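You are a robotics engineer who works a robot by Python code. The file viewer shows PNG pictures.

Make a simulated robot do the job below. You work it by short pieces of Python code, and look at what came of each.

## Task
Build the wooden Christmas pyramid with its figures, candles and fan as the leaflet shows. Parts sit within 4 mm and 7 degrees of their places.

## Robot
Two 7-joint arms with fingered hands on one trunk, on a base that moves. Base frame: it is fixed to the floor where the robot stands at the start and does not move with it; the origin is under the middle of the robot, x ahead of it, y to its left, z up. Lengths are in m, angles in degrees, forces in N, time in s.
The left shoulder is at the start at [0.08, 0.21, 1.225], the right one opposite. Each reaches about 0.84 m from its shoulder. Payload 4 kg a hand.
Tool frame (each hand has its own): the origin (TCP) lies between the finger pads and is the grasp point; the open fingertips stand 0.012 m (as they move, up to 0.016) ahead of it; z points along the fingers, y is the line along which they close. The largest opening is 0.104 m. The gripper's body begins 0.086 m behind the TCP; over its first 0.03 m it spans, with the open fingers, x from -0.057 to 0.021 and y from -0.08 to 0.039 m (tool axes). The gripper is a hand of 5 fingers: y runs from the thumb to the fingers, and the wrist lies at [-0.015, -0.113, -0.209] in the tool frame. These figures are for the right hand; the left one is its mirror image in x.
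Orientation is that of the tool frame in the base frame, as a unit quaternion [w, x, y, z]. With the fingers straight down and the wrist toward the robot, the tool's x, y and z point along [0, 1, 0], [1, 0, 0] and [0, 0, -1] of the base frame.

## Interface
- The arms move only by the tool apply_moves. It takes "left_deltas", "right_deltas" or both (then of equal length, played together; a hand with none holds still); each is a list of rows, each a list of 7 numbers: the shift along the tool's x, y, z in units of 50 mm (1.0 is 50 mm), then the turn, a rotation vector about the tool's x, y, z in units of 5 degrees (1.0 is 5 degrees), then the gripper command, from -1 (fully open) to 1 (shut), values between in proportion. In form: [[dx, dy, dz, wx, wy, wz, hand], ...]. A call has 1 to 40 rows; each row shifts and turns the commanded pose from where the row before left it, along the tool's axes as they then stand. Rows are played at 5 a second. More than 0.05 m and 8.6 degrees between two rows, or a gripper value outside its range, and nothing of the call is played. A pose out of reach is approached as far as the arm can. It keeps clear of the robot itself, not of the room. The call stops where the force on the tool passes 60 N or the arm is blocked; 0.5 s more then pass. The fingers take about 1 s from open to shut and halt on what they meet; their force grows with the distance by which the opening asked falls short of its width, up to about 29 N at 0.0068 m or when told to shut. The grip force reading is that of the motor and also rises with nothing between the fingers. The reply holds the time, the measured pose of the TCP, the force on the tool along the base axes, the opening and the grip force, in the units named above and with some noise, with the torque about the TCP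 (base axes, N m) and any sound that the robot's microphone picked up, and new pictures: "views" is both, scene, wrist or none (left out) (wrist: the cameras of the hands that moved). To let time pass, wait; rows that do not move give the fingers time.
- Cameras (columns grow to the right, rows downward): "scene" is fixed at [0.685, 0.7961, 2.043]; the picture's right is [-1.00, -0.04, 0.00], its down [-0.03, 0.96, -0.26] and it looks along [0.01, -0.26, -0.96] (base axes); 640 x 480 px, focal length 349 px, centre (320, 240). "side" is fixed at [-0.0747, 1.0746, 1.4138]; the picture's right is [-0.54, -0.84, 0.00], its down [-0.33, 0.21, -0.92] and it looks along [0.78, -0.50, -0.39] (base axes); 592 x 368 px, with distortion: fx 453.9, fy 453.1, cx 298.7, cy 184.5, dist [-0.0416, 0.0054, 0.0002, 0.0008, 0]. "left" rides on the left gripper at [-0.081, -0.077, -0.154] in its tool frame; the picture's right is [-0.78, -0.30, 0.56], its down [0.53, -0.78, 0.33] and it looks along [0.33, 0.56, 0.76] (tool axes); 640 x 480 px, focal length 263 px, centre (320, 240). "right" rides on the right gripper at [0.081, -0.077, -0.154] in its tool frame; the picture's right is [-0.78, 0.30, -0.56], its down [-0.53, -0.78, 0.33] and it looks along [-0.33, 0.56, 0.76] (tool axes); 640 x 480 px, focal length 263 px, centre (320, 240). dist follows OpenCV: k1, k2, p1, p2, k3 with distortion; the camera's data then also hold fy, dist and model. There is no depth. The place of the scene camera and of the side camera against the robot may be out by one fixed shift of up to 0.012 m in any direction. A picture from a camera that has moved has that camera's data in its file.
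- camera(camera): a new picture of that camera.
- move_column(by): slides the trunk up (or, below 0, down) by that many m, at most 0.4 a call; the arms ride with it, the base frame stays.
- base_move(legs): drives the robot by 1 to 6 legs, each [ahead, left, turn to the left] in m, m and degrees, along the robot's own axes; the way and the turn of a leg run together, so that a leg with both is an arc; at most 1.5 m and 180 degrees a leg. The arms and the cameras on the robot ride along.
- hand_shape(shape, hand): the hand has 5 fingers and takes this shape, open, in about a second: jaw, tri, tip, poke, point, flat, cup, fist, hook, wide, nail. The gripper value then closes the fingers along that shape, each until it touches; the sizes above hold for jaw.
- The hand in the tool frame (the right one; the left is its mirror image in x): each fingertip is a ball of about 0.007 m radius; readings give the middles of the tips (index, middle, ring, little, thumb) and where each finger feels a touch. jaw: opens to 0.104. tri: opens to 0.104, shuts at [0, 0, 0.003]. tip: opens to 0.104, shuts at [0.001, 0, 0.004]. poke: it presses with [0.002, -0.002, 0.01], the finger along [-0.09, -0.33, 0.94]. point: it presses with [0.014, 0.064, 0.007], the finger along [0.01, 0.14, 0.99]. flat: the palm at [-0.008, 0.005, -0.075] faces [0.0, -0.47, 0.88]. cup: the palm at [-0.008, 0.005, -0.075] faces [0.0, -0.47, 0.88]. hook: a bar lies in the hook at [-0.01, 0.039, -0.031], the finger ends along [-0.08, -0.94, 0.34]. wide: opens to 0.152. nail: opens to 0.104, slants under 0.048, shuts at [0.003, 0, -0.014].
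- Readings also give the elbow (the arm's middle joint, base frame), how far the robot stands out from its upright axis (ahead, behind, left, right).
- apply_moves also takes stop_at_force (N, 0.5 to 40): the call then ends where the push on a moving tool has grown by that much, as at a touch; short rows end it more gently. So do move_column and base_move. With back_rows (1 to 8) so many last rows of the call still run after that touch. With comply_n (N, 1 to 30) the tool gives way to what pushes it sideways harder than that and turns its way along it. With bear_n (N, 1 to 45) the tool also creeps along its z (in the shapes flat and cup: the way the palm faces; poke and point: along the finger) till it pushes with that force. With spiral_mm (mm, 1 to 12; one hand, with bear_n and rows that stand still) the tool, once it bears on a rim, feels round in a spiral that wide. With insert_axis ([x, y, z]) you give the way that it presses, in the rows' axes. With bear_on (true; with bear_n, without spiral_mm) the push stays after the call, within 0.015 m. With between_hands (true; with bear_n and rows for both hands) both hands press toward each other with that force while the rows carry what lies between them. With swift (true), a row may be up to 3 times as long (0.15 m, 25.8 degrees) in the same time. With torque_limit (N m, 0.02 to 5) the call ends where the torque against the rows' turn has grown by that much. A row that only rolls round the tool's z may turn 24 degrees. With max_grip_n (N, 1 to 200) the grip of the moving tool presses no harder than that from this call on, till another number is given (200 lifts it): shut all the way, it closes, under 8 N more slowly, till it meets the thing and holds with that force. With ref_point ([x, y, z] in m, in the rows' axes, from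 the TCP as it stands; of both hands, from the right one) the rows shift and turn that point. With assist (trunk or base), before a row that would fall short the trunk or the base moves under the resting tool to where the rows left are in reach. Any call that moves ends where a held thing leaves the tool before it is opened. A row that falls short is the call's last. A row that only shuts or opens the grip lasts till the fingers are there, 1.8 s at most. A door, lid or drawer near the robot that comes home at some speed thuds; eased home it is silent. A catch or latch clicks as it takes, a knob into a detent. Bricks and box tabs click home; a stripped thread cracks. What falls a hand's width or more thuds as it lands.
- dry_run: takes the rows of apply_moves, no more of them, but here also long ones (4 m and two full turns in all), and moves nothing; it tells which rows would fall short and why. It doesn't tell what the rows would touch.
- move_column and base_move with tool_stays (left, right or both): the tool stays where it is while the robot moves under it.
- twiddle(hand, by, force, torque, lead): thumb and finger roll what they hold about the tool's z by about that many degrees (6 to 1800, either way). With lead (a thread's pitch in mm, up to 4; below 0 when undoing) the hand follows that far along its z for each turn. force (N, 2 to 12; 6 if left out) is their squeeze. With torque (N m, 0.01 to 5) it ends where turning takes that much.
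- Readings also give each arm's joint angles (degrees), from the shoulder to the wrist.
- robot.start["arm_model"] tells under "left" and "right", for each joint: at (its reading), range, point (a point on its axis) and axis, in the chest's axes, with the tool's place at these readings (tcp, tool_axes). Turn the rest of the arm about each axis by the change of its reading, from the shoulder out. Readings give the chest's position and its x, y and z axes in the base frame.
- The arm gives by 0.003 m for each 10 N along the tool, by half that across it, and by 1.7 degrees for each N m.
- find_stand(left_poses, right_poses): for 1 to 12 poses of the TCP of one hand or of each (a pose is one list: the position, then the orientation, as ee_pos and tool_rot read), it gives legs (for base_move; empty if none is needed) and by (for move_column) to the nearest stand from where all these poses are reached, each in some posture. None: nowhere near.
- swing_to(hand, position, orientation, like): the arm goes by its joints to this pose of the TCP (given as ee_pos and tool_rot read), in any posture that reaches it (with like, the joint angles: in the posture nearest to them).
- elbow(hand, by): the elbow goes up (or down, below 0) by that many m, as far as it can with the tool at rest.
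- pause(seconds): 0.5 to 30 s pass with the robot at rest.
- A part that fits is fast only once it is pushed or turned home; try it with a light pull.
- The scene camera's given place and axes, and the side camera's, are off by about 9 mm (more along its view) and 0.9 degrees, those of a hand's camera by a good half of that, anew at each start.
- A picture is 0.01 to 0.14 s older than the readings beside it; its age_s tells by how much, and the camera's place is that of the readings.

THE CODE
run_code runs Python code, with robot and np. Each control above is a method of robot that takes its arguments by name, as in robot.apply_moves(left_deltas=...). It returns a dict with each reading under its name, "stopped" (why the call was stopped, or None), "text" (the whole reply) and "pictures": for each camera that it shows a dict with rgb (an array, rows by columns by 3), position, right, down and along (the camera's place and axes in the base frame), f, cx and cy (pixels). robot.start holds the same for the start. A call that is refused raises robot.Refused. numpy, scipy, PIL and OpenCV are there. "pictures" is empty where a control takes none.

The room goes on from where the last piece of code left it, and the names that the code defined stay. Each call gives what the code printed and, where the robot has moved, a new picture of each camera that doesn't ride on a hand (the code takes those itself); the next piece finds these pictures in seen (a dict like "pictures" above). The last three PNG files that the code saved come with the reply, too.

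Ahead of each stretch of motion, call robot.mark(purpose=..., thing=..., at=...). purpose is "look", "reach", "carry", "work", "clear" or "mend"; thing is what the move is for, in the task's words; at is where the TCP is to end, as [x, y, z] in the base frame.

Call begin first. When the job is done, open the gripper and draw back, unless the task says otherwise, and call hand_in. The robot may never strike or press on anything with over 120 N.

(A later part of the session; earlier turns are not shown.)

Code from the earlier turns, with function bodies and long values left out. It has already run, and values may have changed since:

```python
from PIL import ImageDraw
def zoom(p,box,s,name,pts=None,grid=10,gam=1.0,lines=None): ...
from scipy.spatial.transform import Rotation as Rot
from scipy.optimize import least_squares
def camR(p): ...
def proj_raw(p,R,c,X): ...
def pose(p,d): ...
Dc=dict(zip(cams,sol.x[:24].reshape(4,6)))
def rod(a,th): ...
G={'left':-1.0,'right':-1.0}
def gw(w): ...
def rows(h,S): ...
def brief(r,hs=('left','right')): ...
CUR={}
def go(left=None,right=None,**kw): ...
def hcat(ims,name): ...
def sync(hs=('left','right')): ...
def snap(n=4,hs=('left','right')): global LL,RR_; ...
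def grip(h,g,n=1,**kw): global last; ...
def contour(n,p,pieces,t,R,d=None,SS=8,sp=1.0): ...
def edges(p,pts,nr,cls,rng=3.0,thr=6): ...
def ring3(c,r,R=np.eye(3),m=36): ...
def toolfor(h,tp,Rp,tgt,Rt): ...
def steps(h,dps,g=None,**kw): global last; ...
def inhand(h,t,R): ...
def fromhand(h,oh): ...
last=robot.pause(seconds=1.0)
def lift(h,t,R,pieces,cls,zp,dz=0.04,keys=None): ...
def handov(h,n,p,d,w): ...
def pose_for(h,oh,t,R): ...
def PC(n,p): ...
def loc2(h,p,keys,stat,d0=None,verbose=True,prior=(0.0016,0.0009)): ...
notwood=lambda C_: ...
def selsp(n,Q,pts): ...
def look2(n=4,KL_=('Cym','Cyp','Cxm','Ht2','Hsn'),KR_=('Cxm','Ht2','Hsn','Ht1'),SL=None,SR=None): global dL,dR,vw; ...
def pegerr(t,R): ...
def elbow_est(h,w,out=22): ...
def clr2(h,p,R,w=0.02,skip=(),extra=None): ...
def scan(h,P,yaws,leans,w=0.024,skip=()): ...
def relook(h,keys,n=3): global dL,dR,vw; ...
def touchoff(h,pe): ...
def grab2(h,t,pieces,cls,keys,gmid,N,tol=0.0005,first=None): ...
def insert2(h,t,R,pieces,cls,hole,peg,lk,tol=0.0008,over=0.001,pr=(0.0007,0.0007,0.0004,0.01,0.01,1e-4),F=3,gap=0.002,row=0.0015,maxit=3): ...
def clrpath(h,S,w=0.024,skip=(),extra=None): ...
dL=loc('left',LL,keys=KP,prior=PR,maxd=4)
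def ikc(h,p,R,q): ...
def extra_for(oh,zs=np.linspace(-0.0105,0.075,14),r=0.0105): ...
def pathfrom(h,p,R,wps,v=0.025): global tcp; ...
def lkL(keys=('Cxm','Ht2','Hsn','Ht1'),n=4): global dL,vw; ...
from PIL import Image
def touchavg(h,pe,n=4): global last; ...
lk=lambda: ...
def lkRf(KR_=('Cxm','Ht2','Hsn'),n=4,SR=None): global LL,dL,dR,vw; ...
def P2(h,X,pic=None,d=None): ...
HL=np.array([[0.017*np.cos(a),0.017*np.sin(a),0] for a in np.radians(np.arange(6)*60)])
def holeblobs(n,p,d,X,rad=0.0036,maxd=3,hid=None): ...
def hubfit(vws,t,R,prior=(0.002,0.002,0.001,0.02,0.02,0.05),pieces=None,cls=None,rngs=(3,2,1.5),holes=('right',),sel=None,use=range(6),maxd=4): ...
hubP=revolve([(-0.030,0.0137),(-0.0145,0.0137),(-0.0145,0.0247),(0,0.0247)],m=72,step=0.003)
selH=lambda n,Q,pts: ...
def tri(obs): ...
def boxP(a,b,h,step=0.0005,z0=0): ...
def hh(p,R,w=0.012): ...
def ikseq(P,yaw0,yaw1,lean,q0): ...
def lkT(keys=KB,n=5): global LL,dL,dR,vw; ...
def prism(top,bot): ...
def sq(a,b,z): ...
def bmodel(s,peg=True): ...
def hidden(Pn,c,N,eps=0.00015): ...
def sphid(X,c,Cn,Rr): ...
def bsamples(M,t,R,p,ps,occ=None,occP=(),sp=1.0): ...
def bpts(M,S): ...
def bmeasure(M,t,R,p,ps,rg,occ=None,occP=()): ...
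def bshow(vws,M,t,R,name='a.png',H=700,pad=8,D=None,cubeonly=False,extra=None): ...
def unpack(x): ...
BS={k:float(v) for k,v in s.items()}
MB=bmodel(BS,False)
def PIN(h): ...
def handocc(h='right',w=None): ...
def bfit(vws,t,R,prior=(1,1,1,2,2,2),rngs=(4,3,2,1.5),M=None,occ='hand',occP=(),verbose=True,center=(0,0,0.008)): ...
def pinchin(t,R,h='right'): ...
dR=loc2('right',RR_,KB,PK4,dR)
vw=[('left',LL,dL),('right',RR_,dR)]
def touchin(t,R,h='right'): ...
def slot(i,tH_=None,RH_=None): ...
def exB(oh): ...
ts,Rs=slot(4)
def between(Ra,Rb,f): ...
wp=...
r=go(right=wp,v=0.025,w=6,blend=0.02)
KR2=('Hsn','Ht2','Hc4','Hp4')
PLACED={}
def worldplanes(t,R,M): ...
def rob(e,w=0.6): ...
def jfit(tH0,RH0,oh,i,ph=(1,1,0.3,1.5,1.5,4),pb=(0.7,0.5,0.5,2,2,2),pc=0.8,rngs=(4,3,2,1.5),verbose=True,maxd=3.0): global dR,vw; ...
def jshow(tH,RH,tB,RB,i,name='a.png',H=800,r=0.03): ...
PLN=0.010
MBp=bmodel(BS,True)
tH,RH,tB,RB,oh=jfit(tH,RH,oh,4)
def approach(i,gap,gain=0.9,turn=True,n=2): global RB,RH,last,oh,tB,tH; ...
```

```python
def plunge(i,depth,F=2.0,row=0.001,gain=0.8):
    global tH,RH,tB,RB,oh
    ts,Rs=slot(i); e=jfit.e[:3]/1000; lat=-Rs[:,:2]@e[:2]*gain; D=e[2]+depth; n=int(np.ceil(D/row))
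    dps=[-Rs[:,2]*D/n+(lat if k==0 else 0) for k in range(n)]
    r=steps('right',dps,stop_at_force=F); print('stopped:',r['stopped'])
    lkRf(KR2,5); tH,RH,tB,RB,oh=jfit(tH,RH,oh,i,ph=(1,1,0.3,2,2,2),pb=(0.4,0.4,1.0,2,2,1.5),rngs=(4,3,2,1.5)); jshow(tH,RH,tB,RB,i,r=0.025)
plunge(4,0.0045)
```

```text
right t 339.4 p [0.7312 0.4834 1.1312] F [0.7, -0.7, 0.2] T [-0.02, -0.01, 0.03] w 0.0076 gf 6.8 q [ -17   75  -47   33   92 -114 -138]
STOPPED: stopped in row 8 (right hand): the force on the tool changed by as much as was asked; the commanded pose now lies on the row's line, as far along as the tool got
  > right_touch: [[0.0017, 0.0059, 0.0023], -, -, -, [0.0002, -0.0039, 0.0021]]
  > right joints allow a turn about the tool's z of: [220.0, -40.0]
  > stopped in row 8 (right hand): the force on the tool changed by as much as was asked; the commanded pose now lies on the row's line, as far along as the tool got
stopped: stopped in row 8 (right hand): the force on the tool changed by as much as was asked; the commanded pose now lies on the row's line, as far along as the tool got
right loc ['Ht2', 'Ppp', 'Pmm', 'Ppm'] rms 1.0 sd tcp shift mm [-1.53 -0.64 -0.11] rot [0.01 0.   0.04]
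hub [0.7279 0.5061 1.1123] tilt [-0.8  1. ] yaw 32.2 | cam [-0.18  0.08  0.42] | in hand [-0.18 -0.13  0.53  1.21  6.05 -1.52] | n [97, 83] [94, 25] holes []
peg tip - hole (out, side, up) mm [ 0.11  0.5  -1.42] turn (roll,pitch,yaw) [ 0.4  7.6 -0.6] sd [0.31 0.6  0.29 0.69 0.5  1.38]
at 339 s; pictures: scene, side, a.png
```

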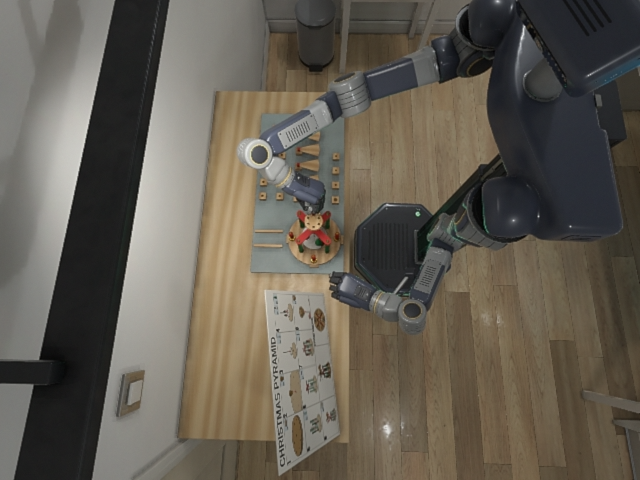

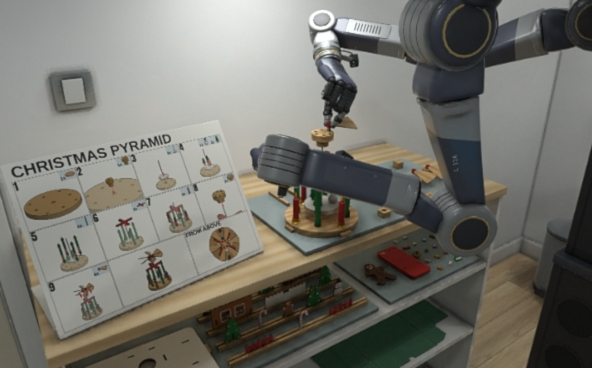

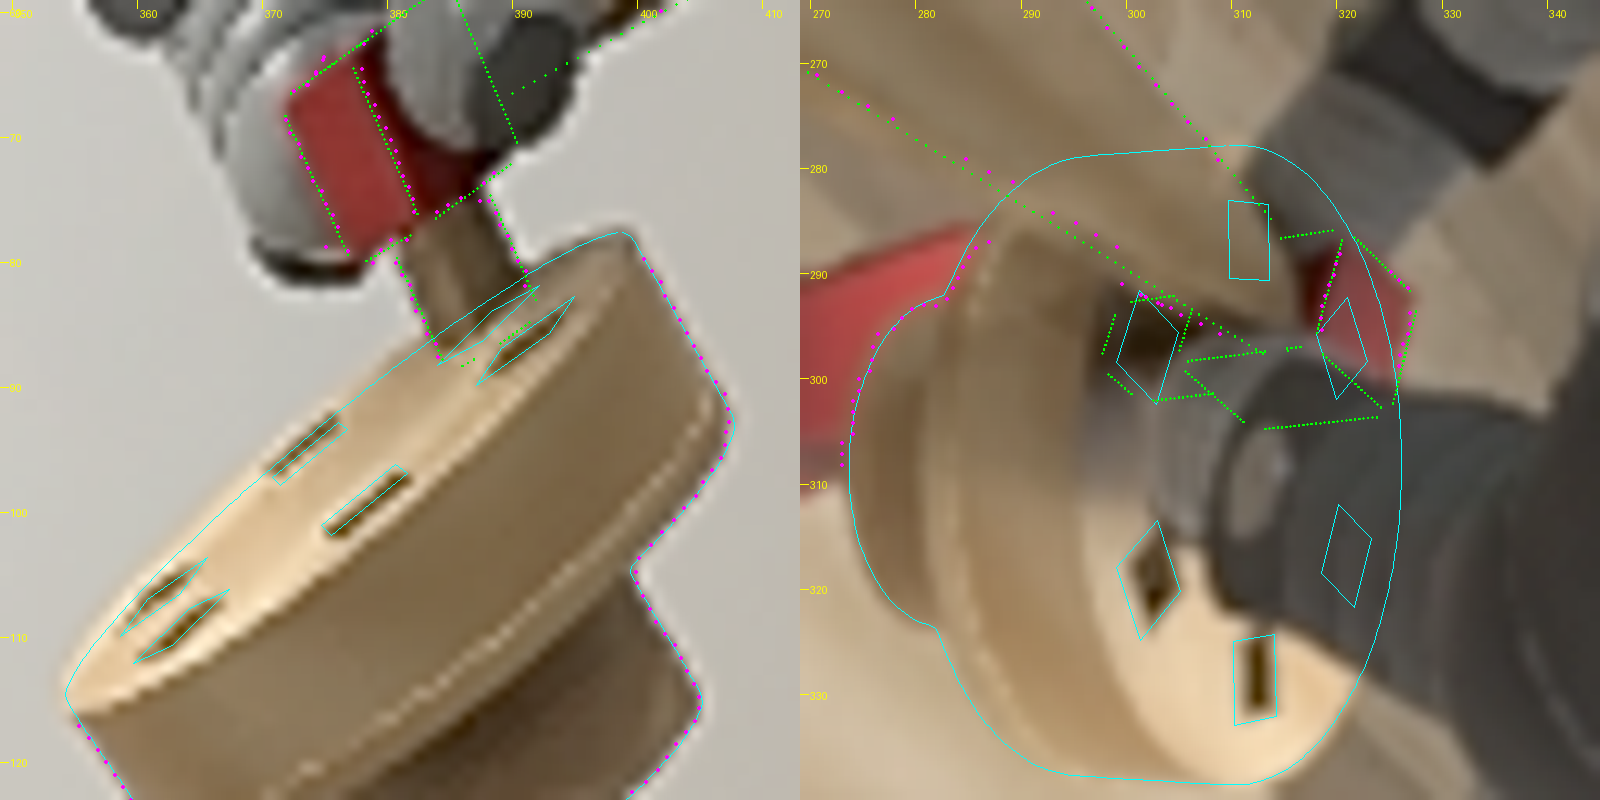

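```python
sync(); p0,R0=CUR['right']; pin=p0+R0@PIN('right'); dRot=rod(RB[:,1],np.radians(-6))
S=[]
for f in (0.33,0.67,1.0):
    R=between(R0,dRot@R0,f); S.append((pin+[0,0,-0.002*f]-R@PIN('right'),R,1.0))
rw=rows('right',S); print(robot.dry_run(right_deltas=rw+[[*(S[-1][1].T@np.array([0,0,-0.007])/0.05),0,0,0,1]])['text'])
last=robot.apply_moves(right_deltas=rw,stop_at_force=3); sync(); brief(last,['right'])
lkRf(KR2,5); tH,RH,tB,RB,oh=jfit(np.r_[tH[0],tH[1]-0.001,tH[2]],RH,oh,4,ph=(1.5,1.5,0.3,2,2,2),pb=(0.4,0.4,1.0,2,3,1.5),rngs=(5,4,3,2,1.5)); jshow(tH,RH,tB,RB,4,r=0.025)
```

```text
every row is in reach
right fingertips at the last pose, as now bent (base frame): [[0.72, 0.484, 1.12], [0.737, 0.473, 1.181], [0.74, 0.487, 1.193], [0.74, 0.496, 1.201], [0.739, 0.486, 1.12]]
right t 340.5 p [0.7297 0.4844 1.1307] F [0.9, -0.3, -0.3] T [0.0, -0.02, 0.0] w 0.0076 gf 7.2 q [ -20   78  -49   27   90 -115 -136]
  > right_touch: [[0.0012, 0.0061, 0.003], -, -, -, [0.0, -0.0032, 0.0037]]
  > right joints allow a turn about the tool's z of: [290.0, -40.0]
right loc ['Ht2', 'Ppp', 'Pmm', 'Ppm'] rms 1.1 sd tcp shift mm [ 0.22 -1.76 -1.14] rot [ 0.01 -0.01  0.04]
hub [0.728  0.5044 1.1124] tilt [-1.1  0.1] yaw 32.4 | cam [-0.28  0.64  0.74] | in hand [ 0.23  0.03 -0.14 -0.89  0.53  2.07] | n [98, 80] [95, 20] holes []
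peg tip - hole (out, side, up) mm [ 0.13 -0.   -3.14] turn (roll,pitch,yaw) [-1.2  1.4  1.1] sd [0.26 0.55 0.31 0.7  0.55 1.37]
at 340 s; pictures: scene, side, a.png
```

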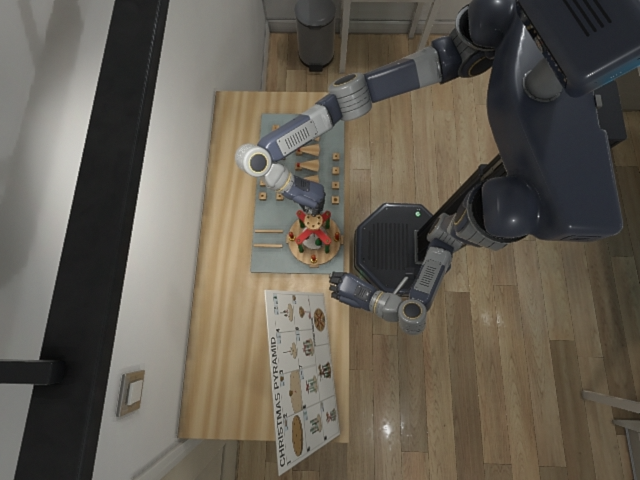

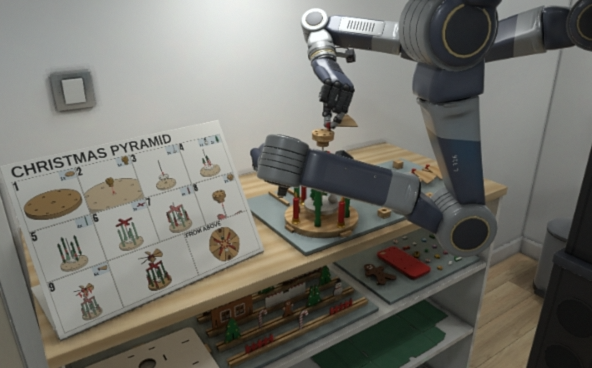

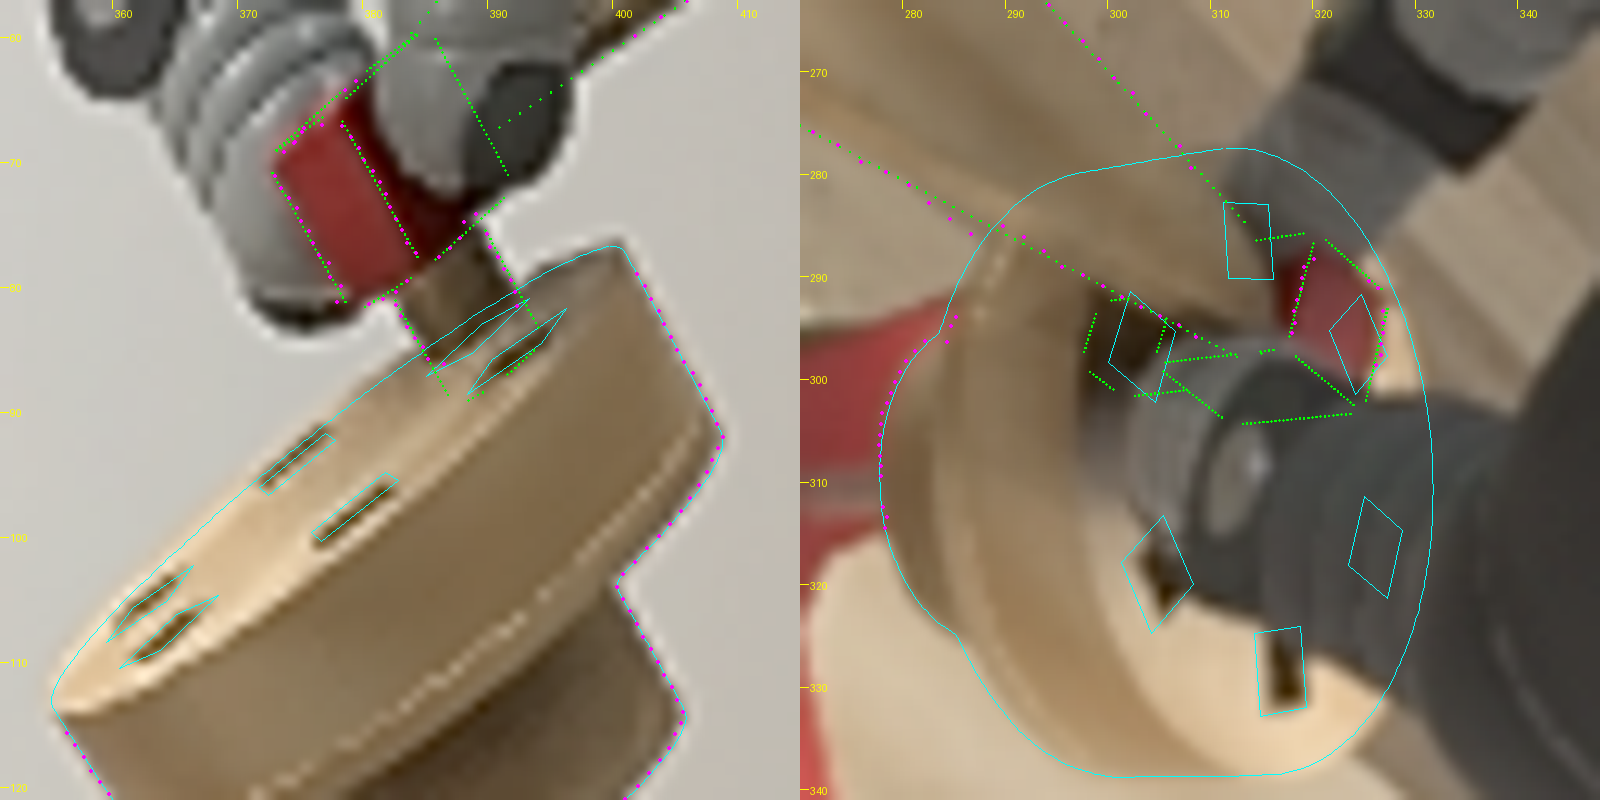

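```python
jfit.e[:2]=[-0.5,-0.8]
plunge(4,0.0105,F=2.5,gain=1.0)
```

```text
right t 342.8 p [0.7314 0.4846 1.126 ] F [0.6, 0.4, 0.3] T [0.0, -0.02, 0.0] w 0.0076 gf 7.2 q [ -20   77  -49   26   90 -115 -137]
STOPPED: stopped in row 8 (right hand): the force on the tool changed by as much as was asked; the commanded pose now lies on the row's line, as far along as the tool got
  > right_touch: [[0.0006, 0.0056, 0.0031], -, -, -, [-0.0004, -0.0041, 0.0027]]
  > right joints allow a turn about the tool's z of: [290.0, -30.0]
  > stopped in row 8 (right hand): the force on the tool changed by as much as was asked; the commanded pose now lies on the row's line, as far along as the tool got
stopped: stopped in row 8 (right hand): the force on the tool changed by as much as was asked; the commanded pose now lies on the row's line, as far along as the tool got
right loc ['Ht2', 'Ppp', 'Pmm', 'Ppm'] rms 1.3 sd tcp shift mm [-0.27 -1.32 -1.92] rot [ 0.02 -0.01  0.05]
hub [0.7291 0.5046 1.1125] tilt [ 1.6 -2.4] yaw 33.8 | cam [-0.82  0.49  1.13] | in hand [-0.11 -0.19 -0.11  0.25  0.27  0.1 ] | n [87, 75] [96, 22] holes [2]
peg tip - hole (out, side, up) mm [-0.   -0.65 -7.67] turn (roll,pitch,yaw) [ 1.7 -1.  -0.2] sd [0.19 0.39 0.32 0.74 0.57 0.84]
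at 343 s; pictures: scene, side, a.png
```

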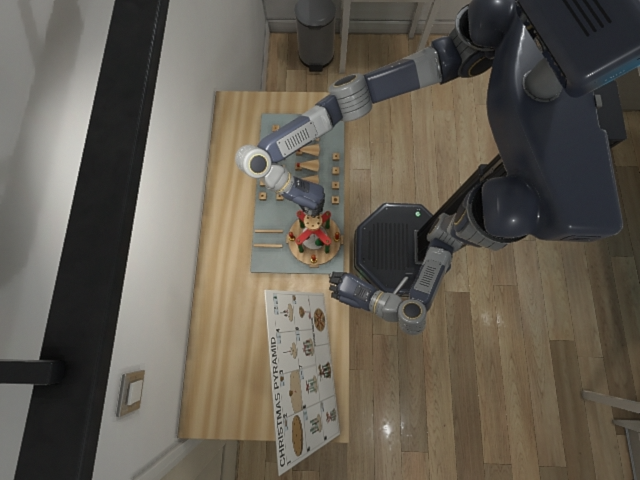

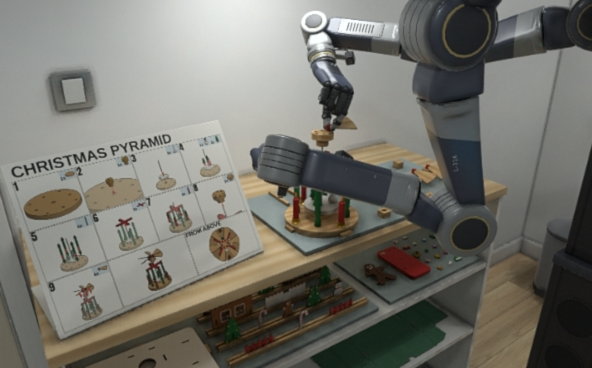

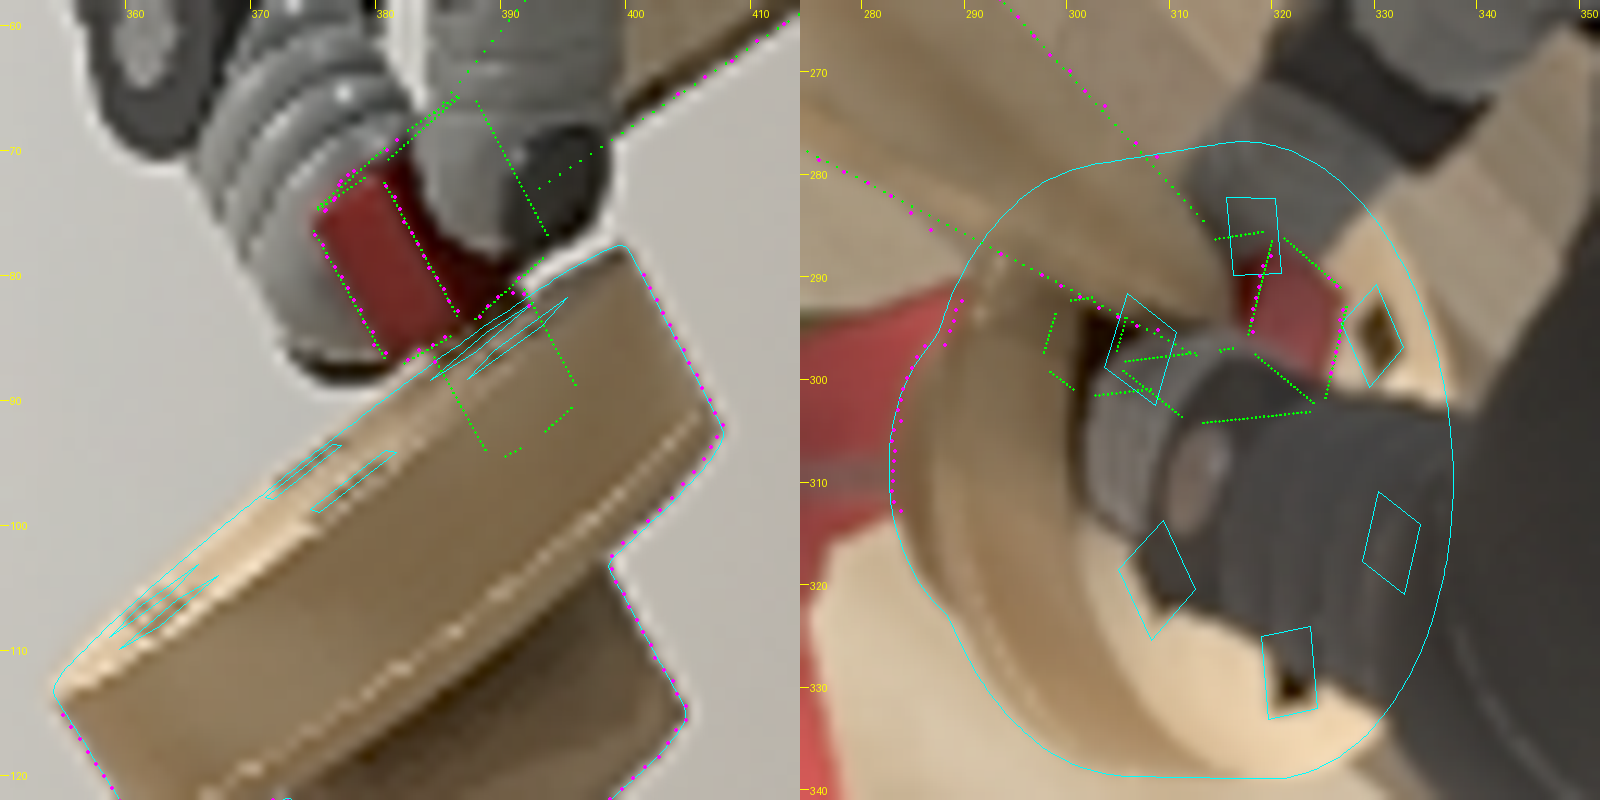

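```python
robot.mark(purpose='clear',thing='blade',at=(CUR['right'][0]+[0,-0.01,0.035]).round(4).tolist())
sync(); out=RB[:,0].copy(); out[2]=0
r=steps('right',[out*0.0005+[0,0,0.0003],out*0.001+[0,0,0.0005]],g=gw(0.012)); print(np.array(r['right_fingertips'])[[0,4]], r.get('right_touch'))
lkRf(KR2,5); ts,Rs=slot(4); oh_=inhand('right',ts+[0,0,0.0005],Rs@Rot.from_rotvec([0,0.04,0]).as_matrix())
tH,RH,tB,RB,oh_=jfit(tH,RH,oh_,4,ph=(2,2,0.3,2,2,4),pb=(2,2,2,3,3,4),rngs=(6,5,4,3,2,1.5)); jshow(tH,RH,tB,RB,4,r=0.025); pinchin(tB,RB)
```

```text
right t 343.9 p [0.7308 0.4816 1.1246] F [0.0, 0.2, 0.1] T [-0.04, 0.0, 0.0] w 0.0101 gf 0.2 q [ -20   77  -49   27   90 -115 -137]
  > right joints allow a turn about the tool's z of: [290.0, -30.0]
[[ 0.001   0.0123  0.0042]
 [-0.0001 -0.0121  0.0032]] None
right loc ['Ht2', 'Ppp', 'Pmm', 'Ppm'] rms 1.2 sd tcp shift mm [-0.56 -0.53  0.06] rot [ 0.01 -0.    0.03]
hub [0.7285 0.5036 1.1124] tilt [ 1.2 -3.2] yaw 33.2 | cam [-0.58  0.6   1.18] | in hand [ 1.86 -1.5   0.65  2.33  0.56 -2.4 ] | n [92, 88] [97, 20] holes [2]
peg tip - hole (out, side, up) mm [-0.3  -0.49 -7.41] turn (roll,pitch,yaw) [ 1.8  2.1 -1.8] sd [0.19 0.37 0.3  0.72 0.55 0.83]
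pinch in blade (out, side, up) mm [2.6  0.94 8.91] pinch axis [ 0.016 -0.996  0.088]
at 344 s; pictures: scene, side, a.png
```

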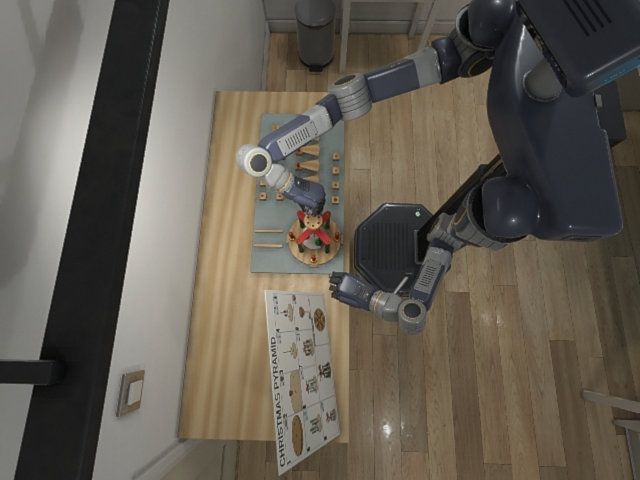

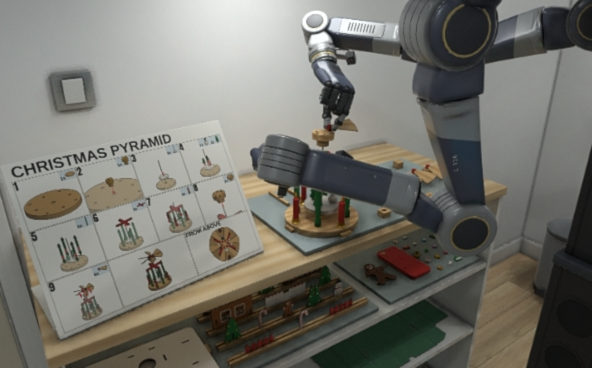

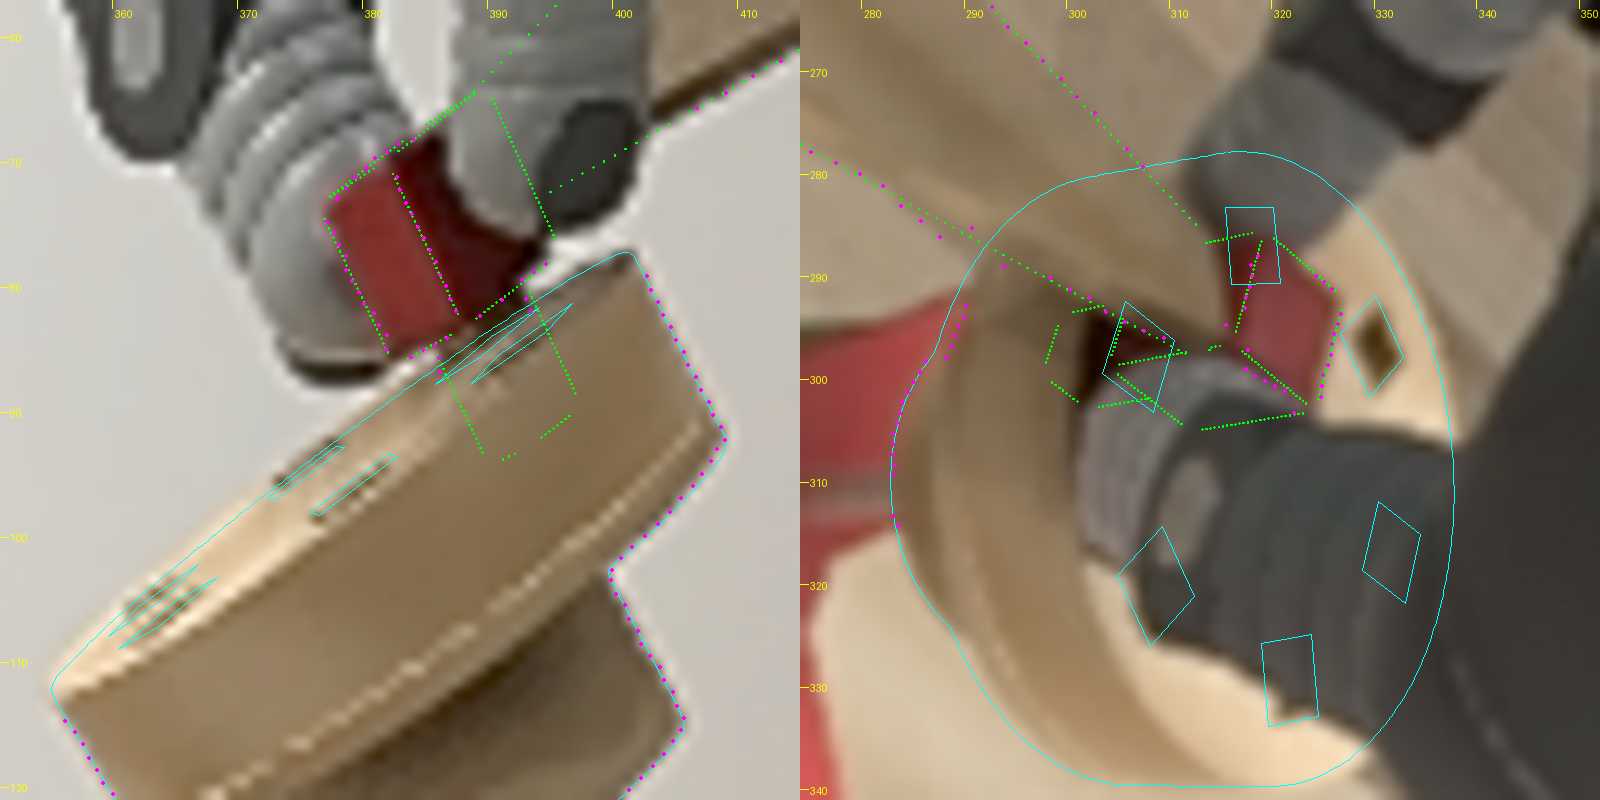

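```python
robot.mark(purpose='work',thing='blade',at=CUR['right'][0].round(4).tolist())
r=steps('right',[[0,0,0.0008],[0,0,0.0012]]-out*0.0003,g=gw(0.016))
lkRf(KR2,4); tH,RH,tB,RB,oh_=jfit(tH,RH,inhand('right',tB,RB),4,ph=(1,1,0.3,2,2,2),pb=(1,1,1,2,2,2),rngs=(4,3,2,1.5)); q=pinchin(tB,RB); jshow(tH,RH,tB,RB,4,r=0.025)
```

```text
right t 345.0 p [0.7316 0.4828 1.1272] F [0.7, 1.1, -0.2] T [0.01, 0.02, 0.01] w 0.017 gf 0.0 q [ -20   77  -49   27   90 -115 -137]
  > right joints allow a turn about the tool's z of: [290.0, -30.0]
right loc ['Ht2', 'Ppp', 'Pmm', 'Ppm'] rms 1.3 sd tcp shift mm [-1.26 -1.09 -0.69] rot [ 0.02 -0.    0.06]
hub [0.7291 0.5011 1.1127] tilt [ 1.9 -4.2] yaw 33.2 | cam [-0.3  -0.24  0.38] | in hand [ 1.74  0.09 -0.62 -0.68  1.39 -0.05] | n [95, 59] [98, 10] holes []
peg tip - hole (out, side, up) mm [-1.15 -1.31 -7.81] turn (roll,pitch,yaw) [ 1.8  2.5 -1.9] sd [0.52 0.77 0.3  0.76 0.54 1.2 ]
pinch in blade (out, side, up) mm [ 0.71  1.52 10.15] pinch axis [ 0.015 -0.997  0.077]
at 345 s; pictures: scene, side, a.png
```

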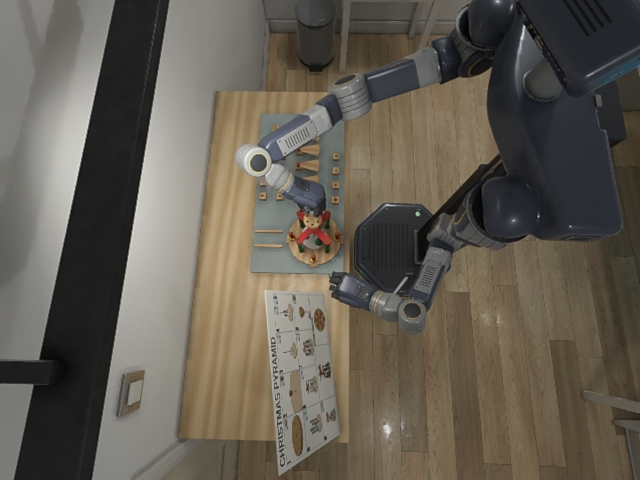

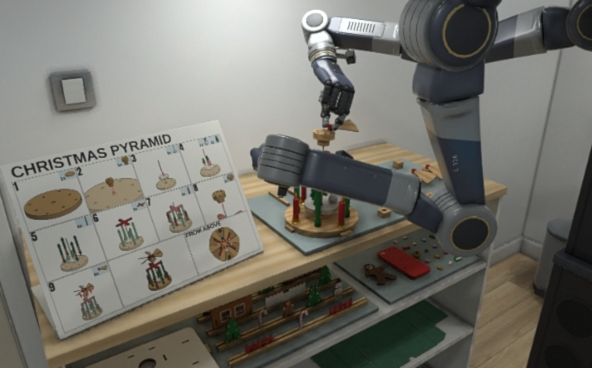

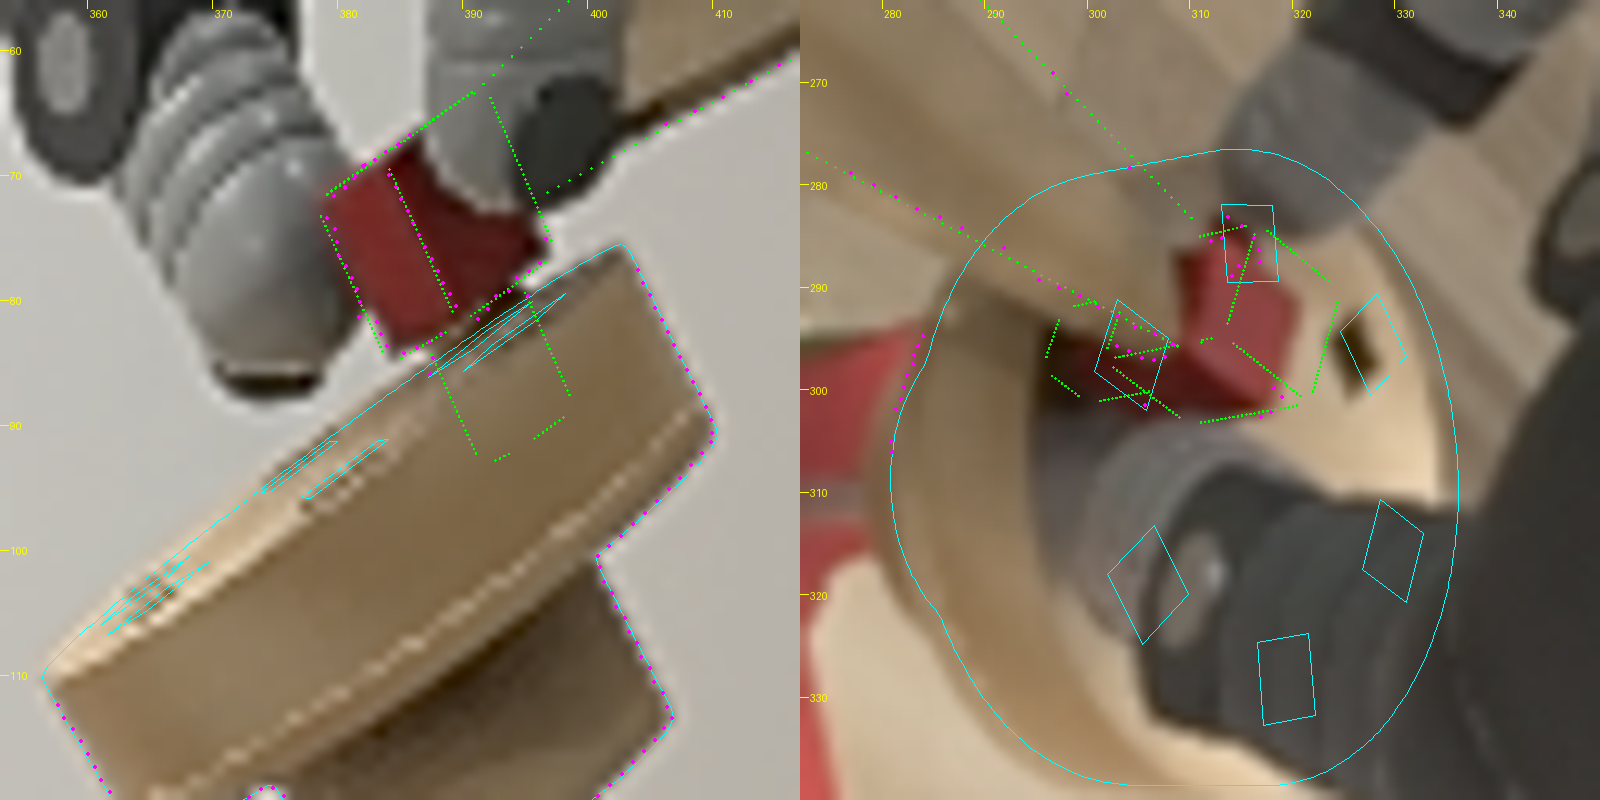

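```python
def jscore():
    sc=0
    for k,(n,p,d) in enumerate(vw):
        ps=pose(p,Dc[n]+d); _,_,S,tg=jfit.D[k]
        if len(S): e=((proj_raw(p,*ps,jscore.B[0]+bpts(MBp,S)@jscore.B[1].T)-tg)*S[:,4:6]).sum(1); sc+=np.exp(-0.5*(e/0.4)**2).sum()
        _,Q,nr,tg,_=jfit.HS[k]
        if len(Q): e=((proj_raw(p,*ps,jscore.H[0]+Q@jscore.H[1].T)-tg)*nr).sum(1); sc+=np.exp(-0.5*(e/0.4)**2).sum()
    return sc+8*len(jfit.o)
def jmulti(tH0,RH0,tB0,RB0,i,shifts,**kw):
    global dR,vw
    d0=dR.copy(); best=None
    for sh in shifts:
        dR=d0.copy(); vw=[('left',LL,dL),('right',RR_,dR)]; sH,sB=sh
        r=jfit(tH0+sH,RH0,inhand('right',tB0+sB,RB0),i,verbose=False,**kw); jscore.H=r[:2]; jscore.B=r[2:4]; s=jscore(); print('  start',np.round(sH*1000,1),'score %.0f'%s,r[0].round(4),jfit.e.round(1))
        if best is None or s>best[0]: best=(s,sh)
    dR=d0.copy(); sH,sB=best[1]
    return jfit(tH0+sH,RH0,inhand('right',tB0+sB,RB0),i,**kw)
vL=np.array([0.857,-0.515,0])
lkRf(KR2,4)
tH,RH,tB,RB,oh_=jmulti(tH,RH,tB,RB,4,[(vL*a*0.6,vL*a) for a in (0,0.002,0.004,0.006)],ph=(1.5,1.5,0.3,2,2,3),pb=(2,2,1,2,2,3),rngs=(4,3,2,1.5)); q=pinchin(tB,RB); jshow(tH,RH,tB,RB,4,r=0.025)
```

```text
right loc ['Ht2', 'Ppp', 'Pmm', 'Ppm'] rms 1.2 sd tcp shift mm [-1.26 -1.08 -0.65] rot [ 0.02 -0.01  0.06]
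  start [ 0. -0.  0.] score 251 [0.7301 0.5005 1.1126] [-0.2 -0.2 -7.9  2.   2.4 -3.6]
  start [ 1.  -0.6  0. ] score 273 [0.7303 0.5004 1.1125] [-0.3 -0.3 -7.8  1.   2.7 -0.8]
  start [ 2.1 -1.2  0. ] score 272 [0.7305 0.5002 1.1125] [-0.3 -0.3 -7.8  1.1  2.6 -1. ]
  start [ 3.1 -1.9  0. ] score 275 [0.7307 0.5001 1.1124] [-0.3 -0.3 -7.8  1.2  2.6 -1. ]
hub [0.7307 0.5001 1.1124] tilt [ 1.6 -4.1] yaw 32.5 | cam [-0.54  0.83  0.41] | in hand [-0.41 -2.05 -0.78 -0.34 -0.04  0.07] | n [94, 115] [98, 20] holes [2]
peg tip - hole (out, side, up) mm [-0.28 -0.3  -7.77] turn (roll,pitch,yaw) [ 1.2  2.6 -1. ] sd [0.18 0.36 0.29 0.72 0.51 0.79]
pinch in blade (out, side, up) mm [-2.27 -1.2  10.18] pinch axis [ 0.014 -0.997  0.071]
at 345 s; pictures: a.png
```

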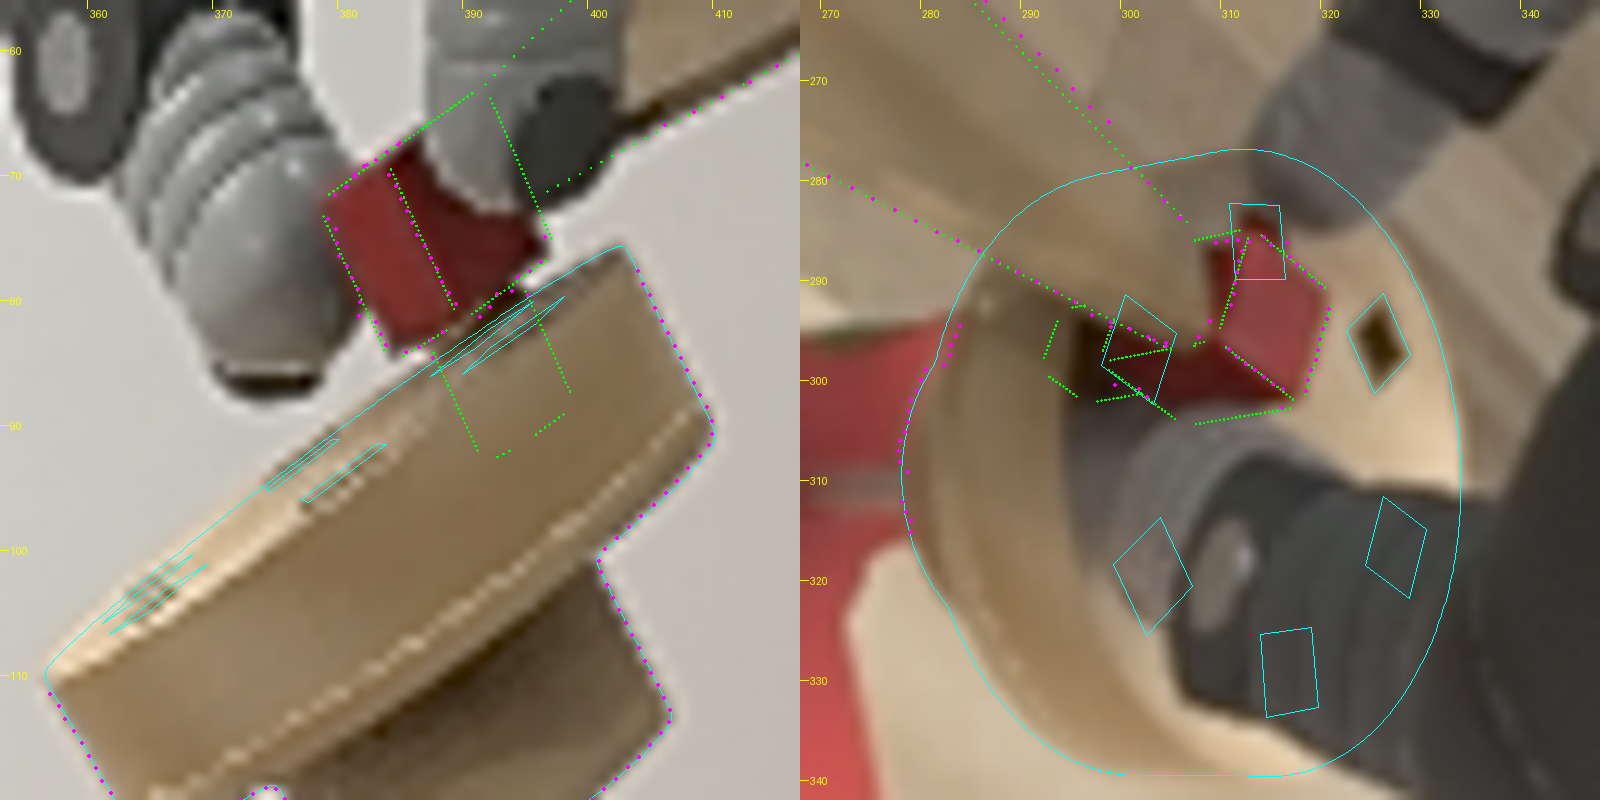

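```python
d=RB@(np.array([0.0,0.0003,0.0108])-q); print(d)
steps('right',[d],g=gw(0.014)); grip('right',1.0,2,max_grip_n=7)
lkRf(KR2,4); tH,RH,tB,RB,oh=jfit(tH,RH,inhand('right',tB,RB),4,ph=(1.5,1.5,0.3,2,2,3),pb=(2,2,1,2,2,3),rngs=(5,4,3,2,1.5)); q=pinchin(tB,RB); touchin(tB,RB)
jfit.e[:2]=0
plunge(4,0.0108,F=3,row=0.0008)
```

```text
[ 0.0016 -0.0023  0.0003]
right t 345.7 p [0.7328 0.4807 1.1293] F [0.8, -0.7, 0.3] T [-0.02, 0.02, -0.02] w 0.0142 gf 0.1 q [ -20   77  -49   27   90 -116 -137]
  > right joints allow a turn about the tool's z of: [290.0, -30.0]
right t 347.0 p [0.7328 0.4809 1.1293] F [0.6, 0.0, 1.1] T [0.0, 0.02, 0.01] w 0.0054 gf 6.6 q [ -20   77  -49   27   90 -116 -137]
  > left_mean force: [-0.03, 0.05, -0.32]
  > right_mean force: [0.06, -0.12, 0.02]
  > right_touch: [[0.0008, 0.0054, 0.0043], -, -, -, [0.0008, -0.0051, 0.0026]]
  > right joints allow a turn about the tool's z of: [290.0, -30.0]
  tips [[0.0021, 0.0099, 0.0041], [-0.0007, -0.0106, 0.0029]]
right loc ['Ht2', 'Ppp', 'Pmm', 'Ppm'] rms 1.1 sd tcp shift mm [-0.67 -1.26 -2.26] rot [ 0.02 -0.01  0.06]
hub [0.7303 0.4994 1.1123] tilt [ 0.3 -3.5] yaw 34.9 | cam [-0.25  0.79  0.71] | in hand [ 0.71  0.28 -0.85 -2.33 -1.28  3.35] | n [77, 88] [97, 22] holes [2]
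peg tip - hole (out, side, up) mm [-0.94 -1.64 -8.2 ] turn (roll,pitch,yaw) [-2.3  2.  -0.2] sd [0.22 0.37 0.3  0.71 0.58 0.82]
pinch in blade (out, side, up) mm [ 0.08  0.81 11.58] pinch axis [-0.043 -0.999  0.03 ]
touch in blade [[0.6, -4.9, 10.6], [1.5, 5.6, 12.0]]
right t 348.1 p [0.7325 0.4807 1.126 ] F [0.4, 0.0, -0.4] T [0.03, 0.01, 0.0] w 0.0063 gf 7.5 q [ -20   77  -49   27   90 -115 -137]
  > right_touch: [[0.0005, 0.0047, 0.0042], -, -, -, [0.001, -0.0046, 0.0026]]
  > right joints allow a turn about the tool's z of: [290.0, -30.0]
stopped: None
right loc ['Ht2', 'Ppp', 'Pmm', 'Ppm'] rms 1.0 sd tcp shift mm [-0.76 -1.37 -0.84] rot [ 0.03 -0.01  0.07]
hub [0.7299 0.499  1.1124] tilt [ 1.6 -4.6] yaw 34.2 | cam [-0.3   0.46  0.99] | in hand [ 0.18  0.47  0.24  0.77 -0.44 -1.17] | n [76, 82] [98, 21] holes [2]
peg tip - hole (out, side, up) mm [ 0.03 -0.53 -9.36] turn (roll,pitch,yaw) [-0.4  0.3 -0.6] sd [0.21 0.4  0.31 0.72 0.55 0.87]
at 348 s; pictures: scene, side, a.png
```

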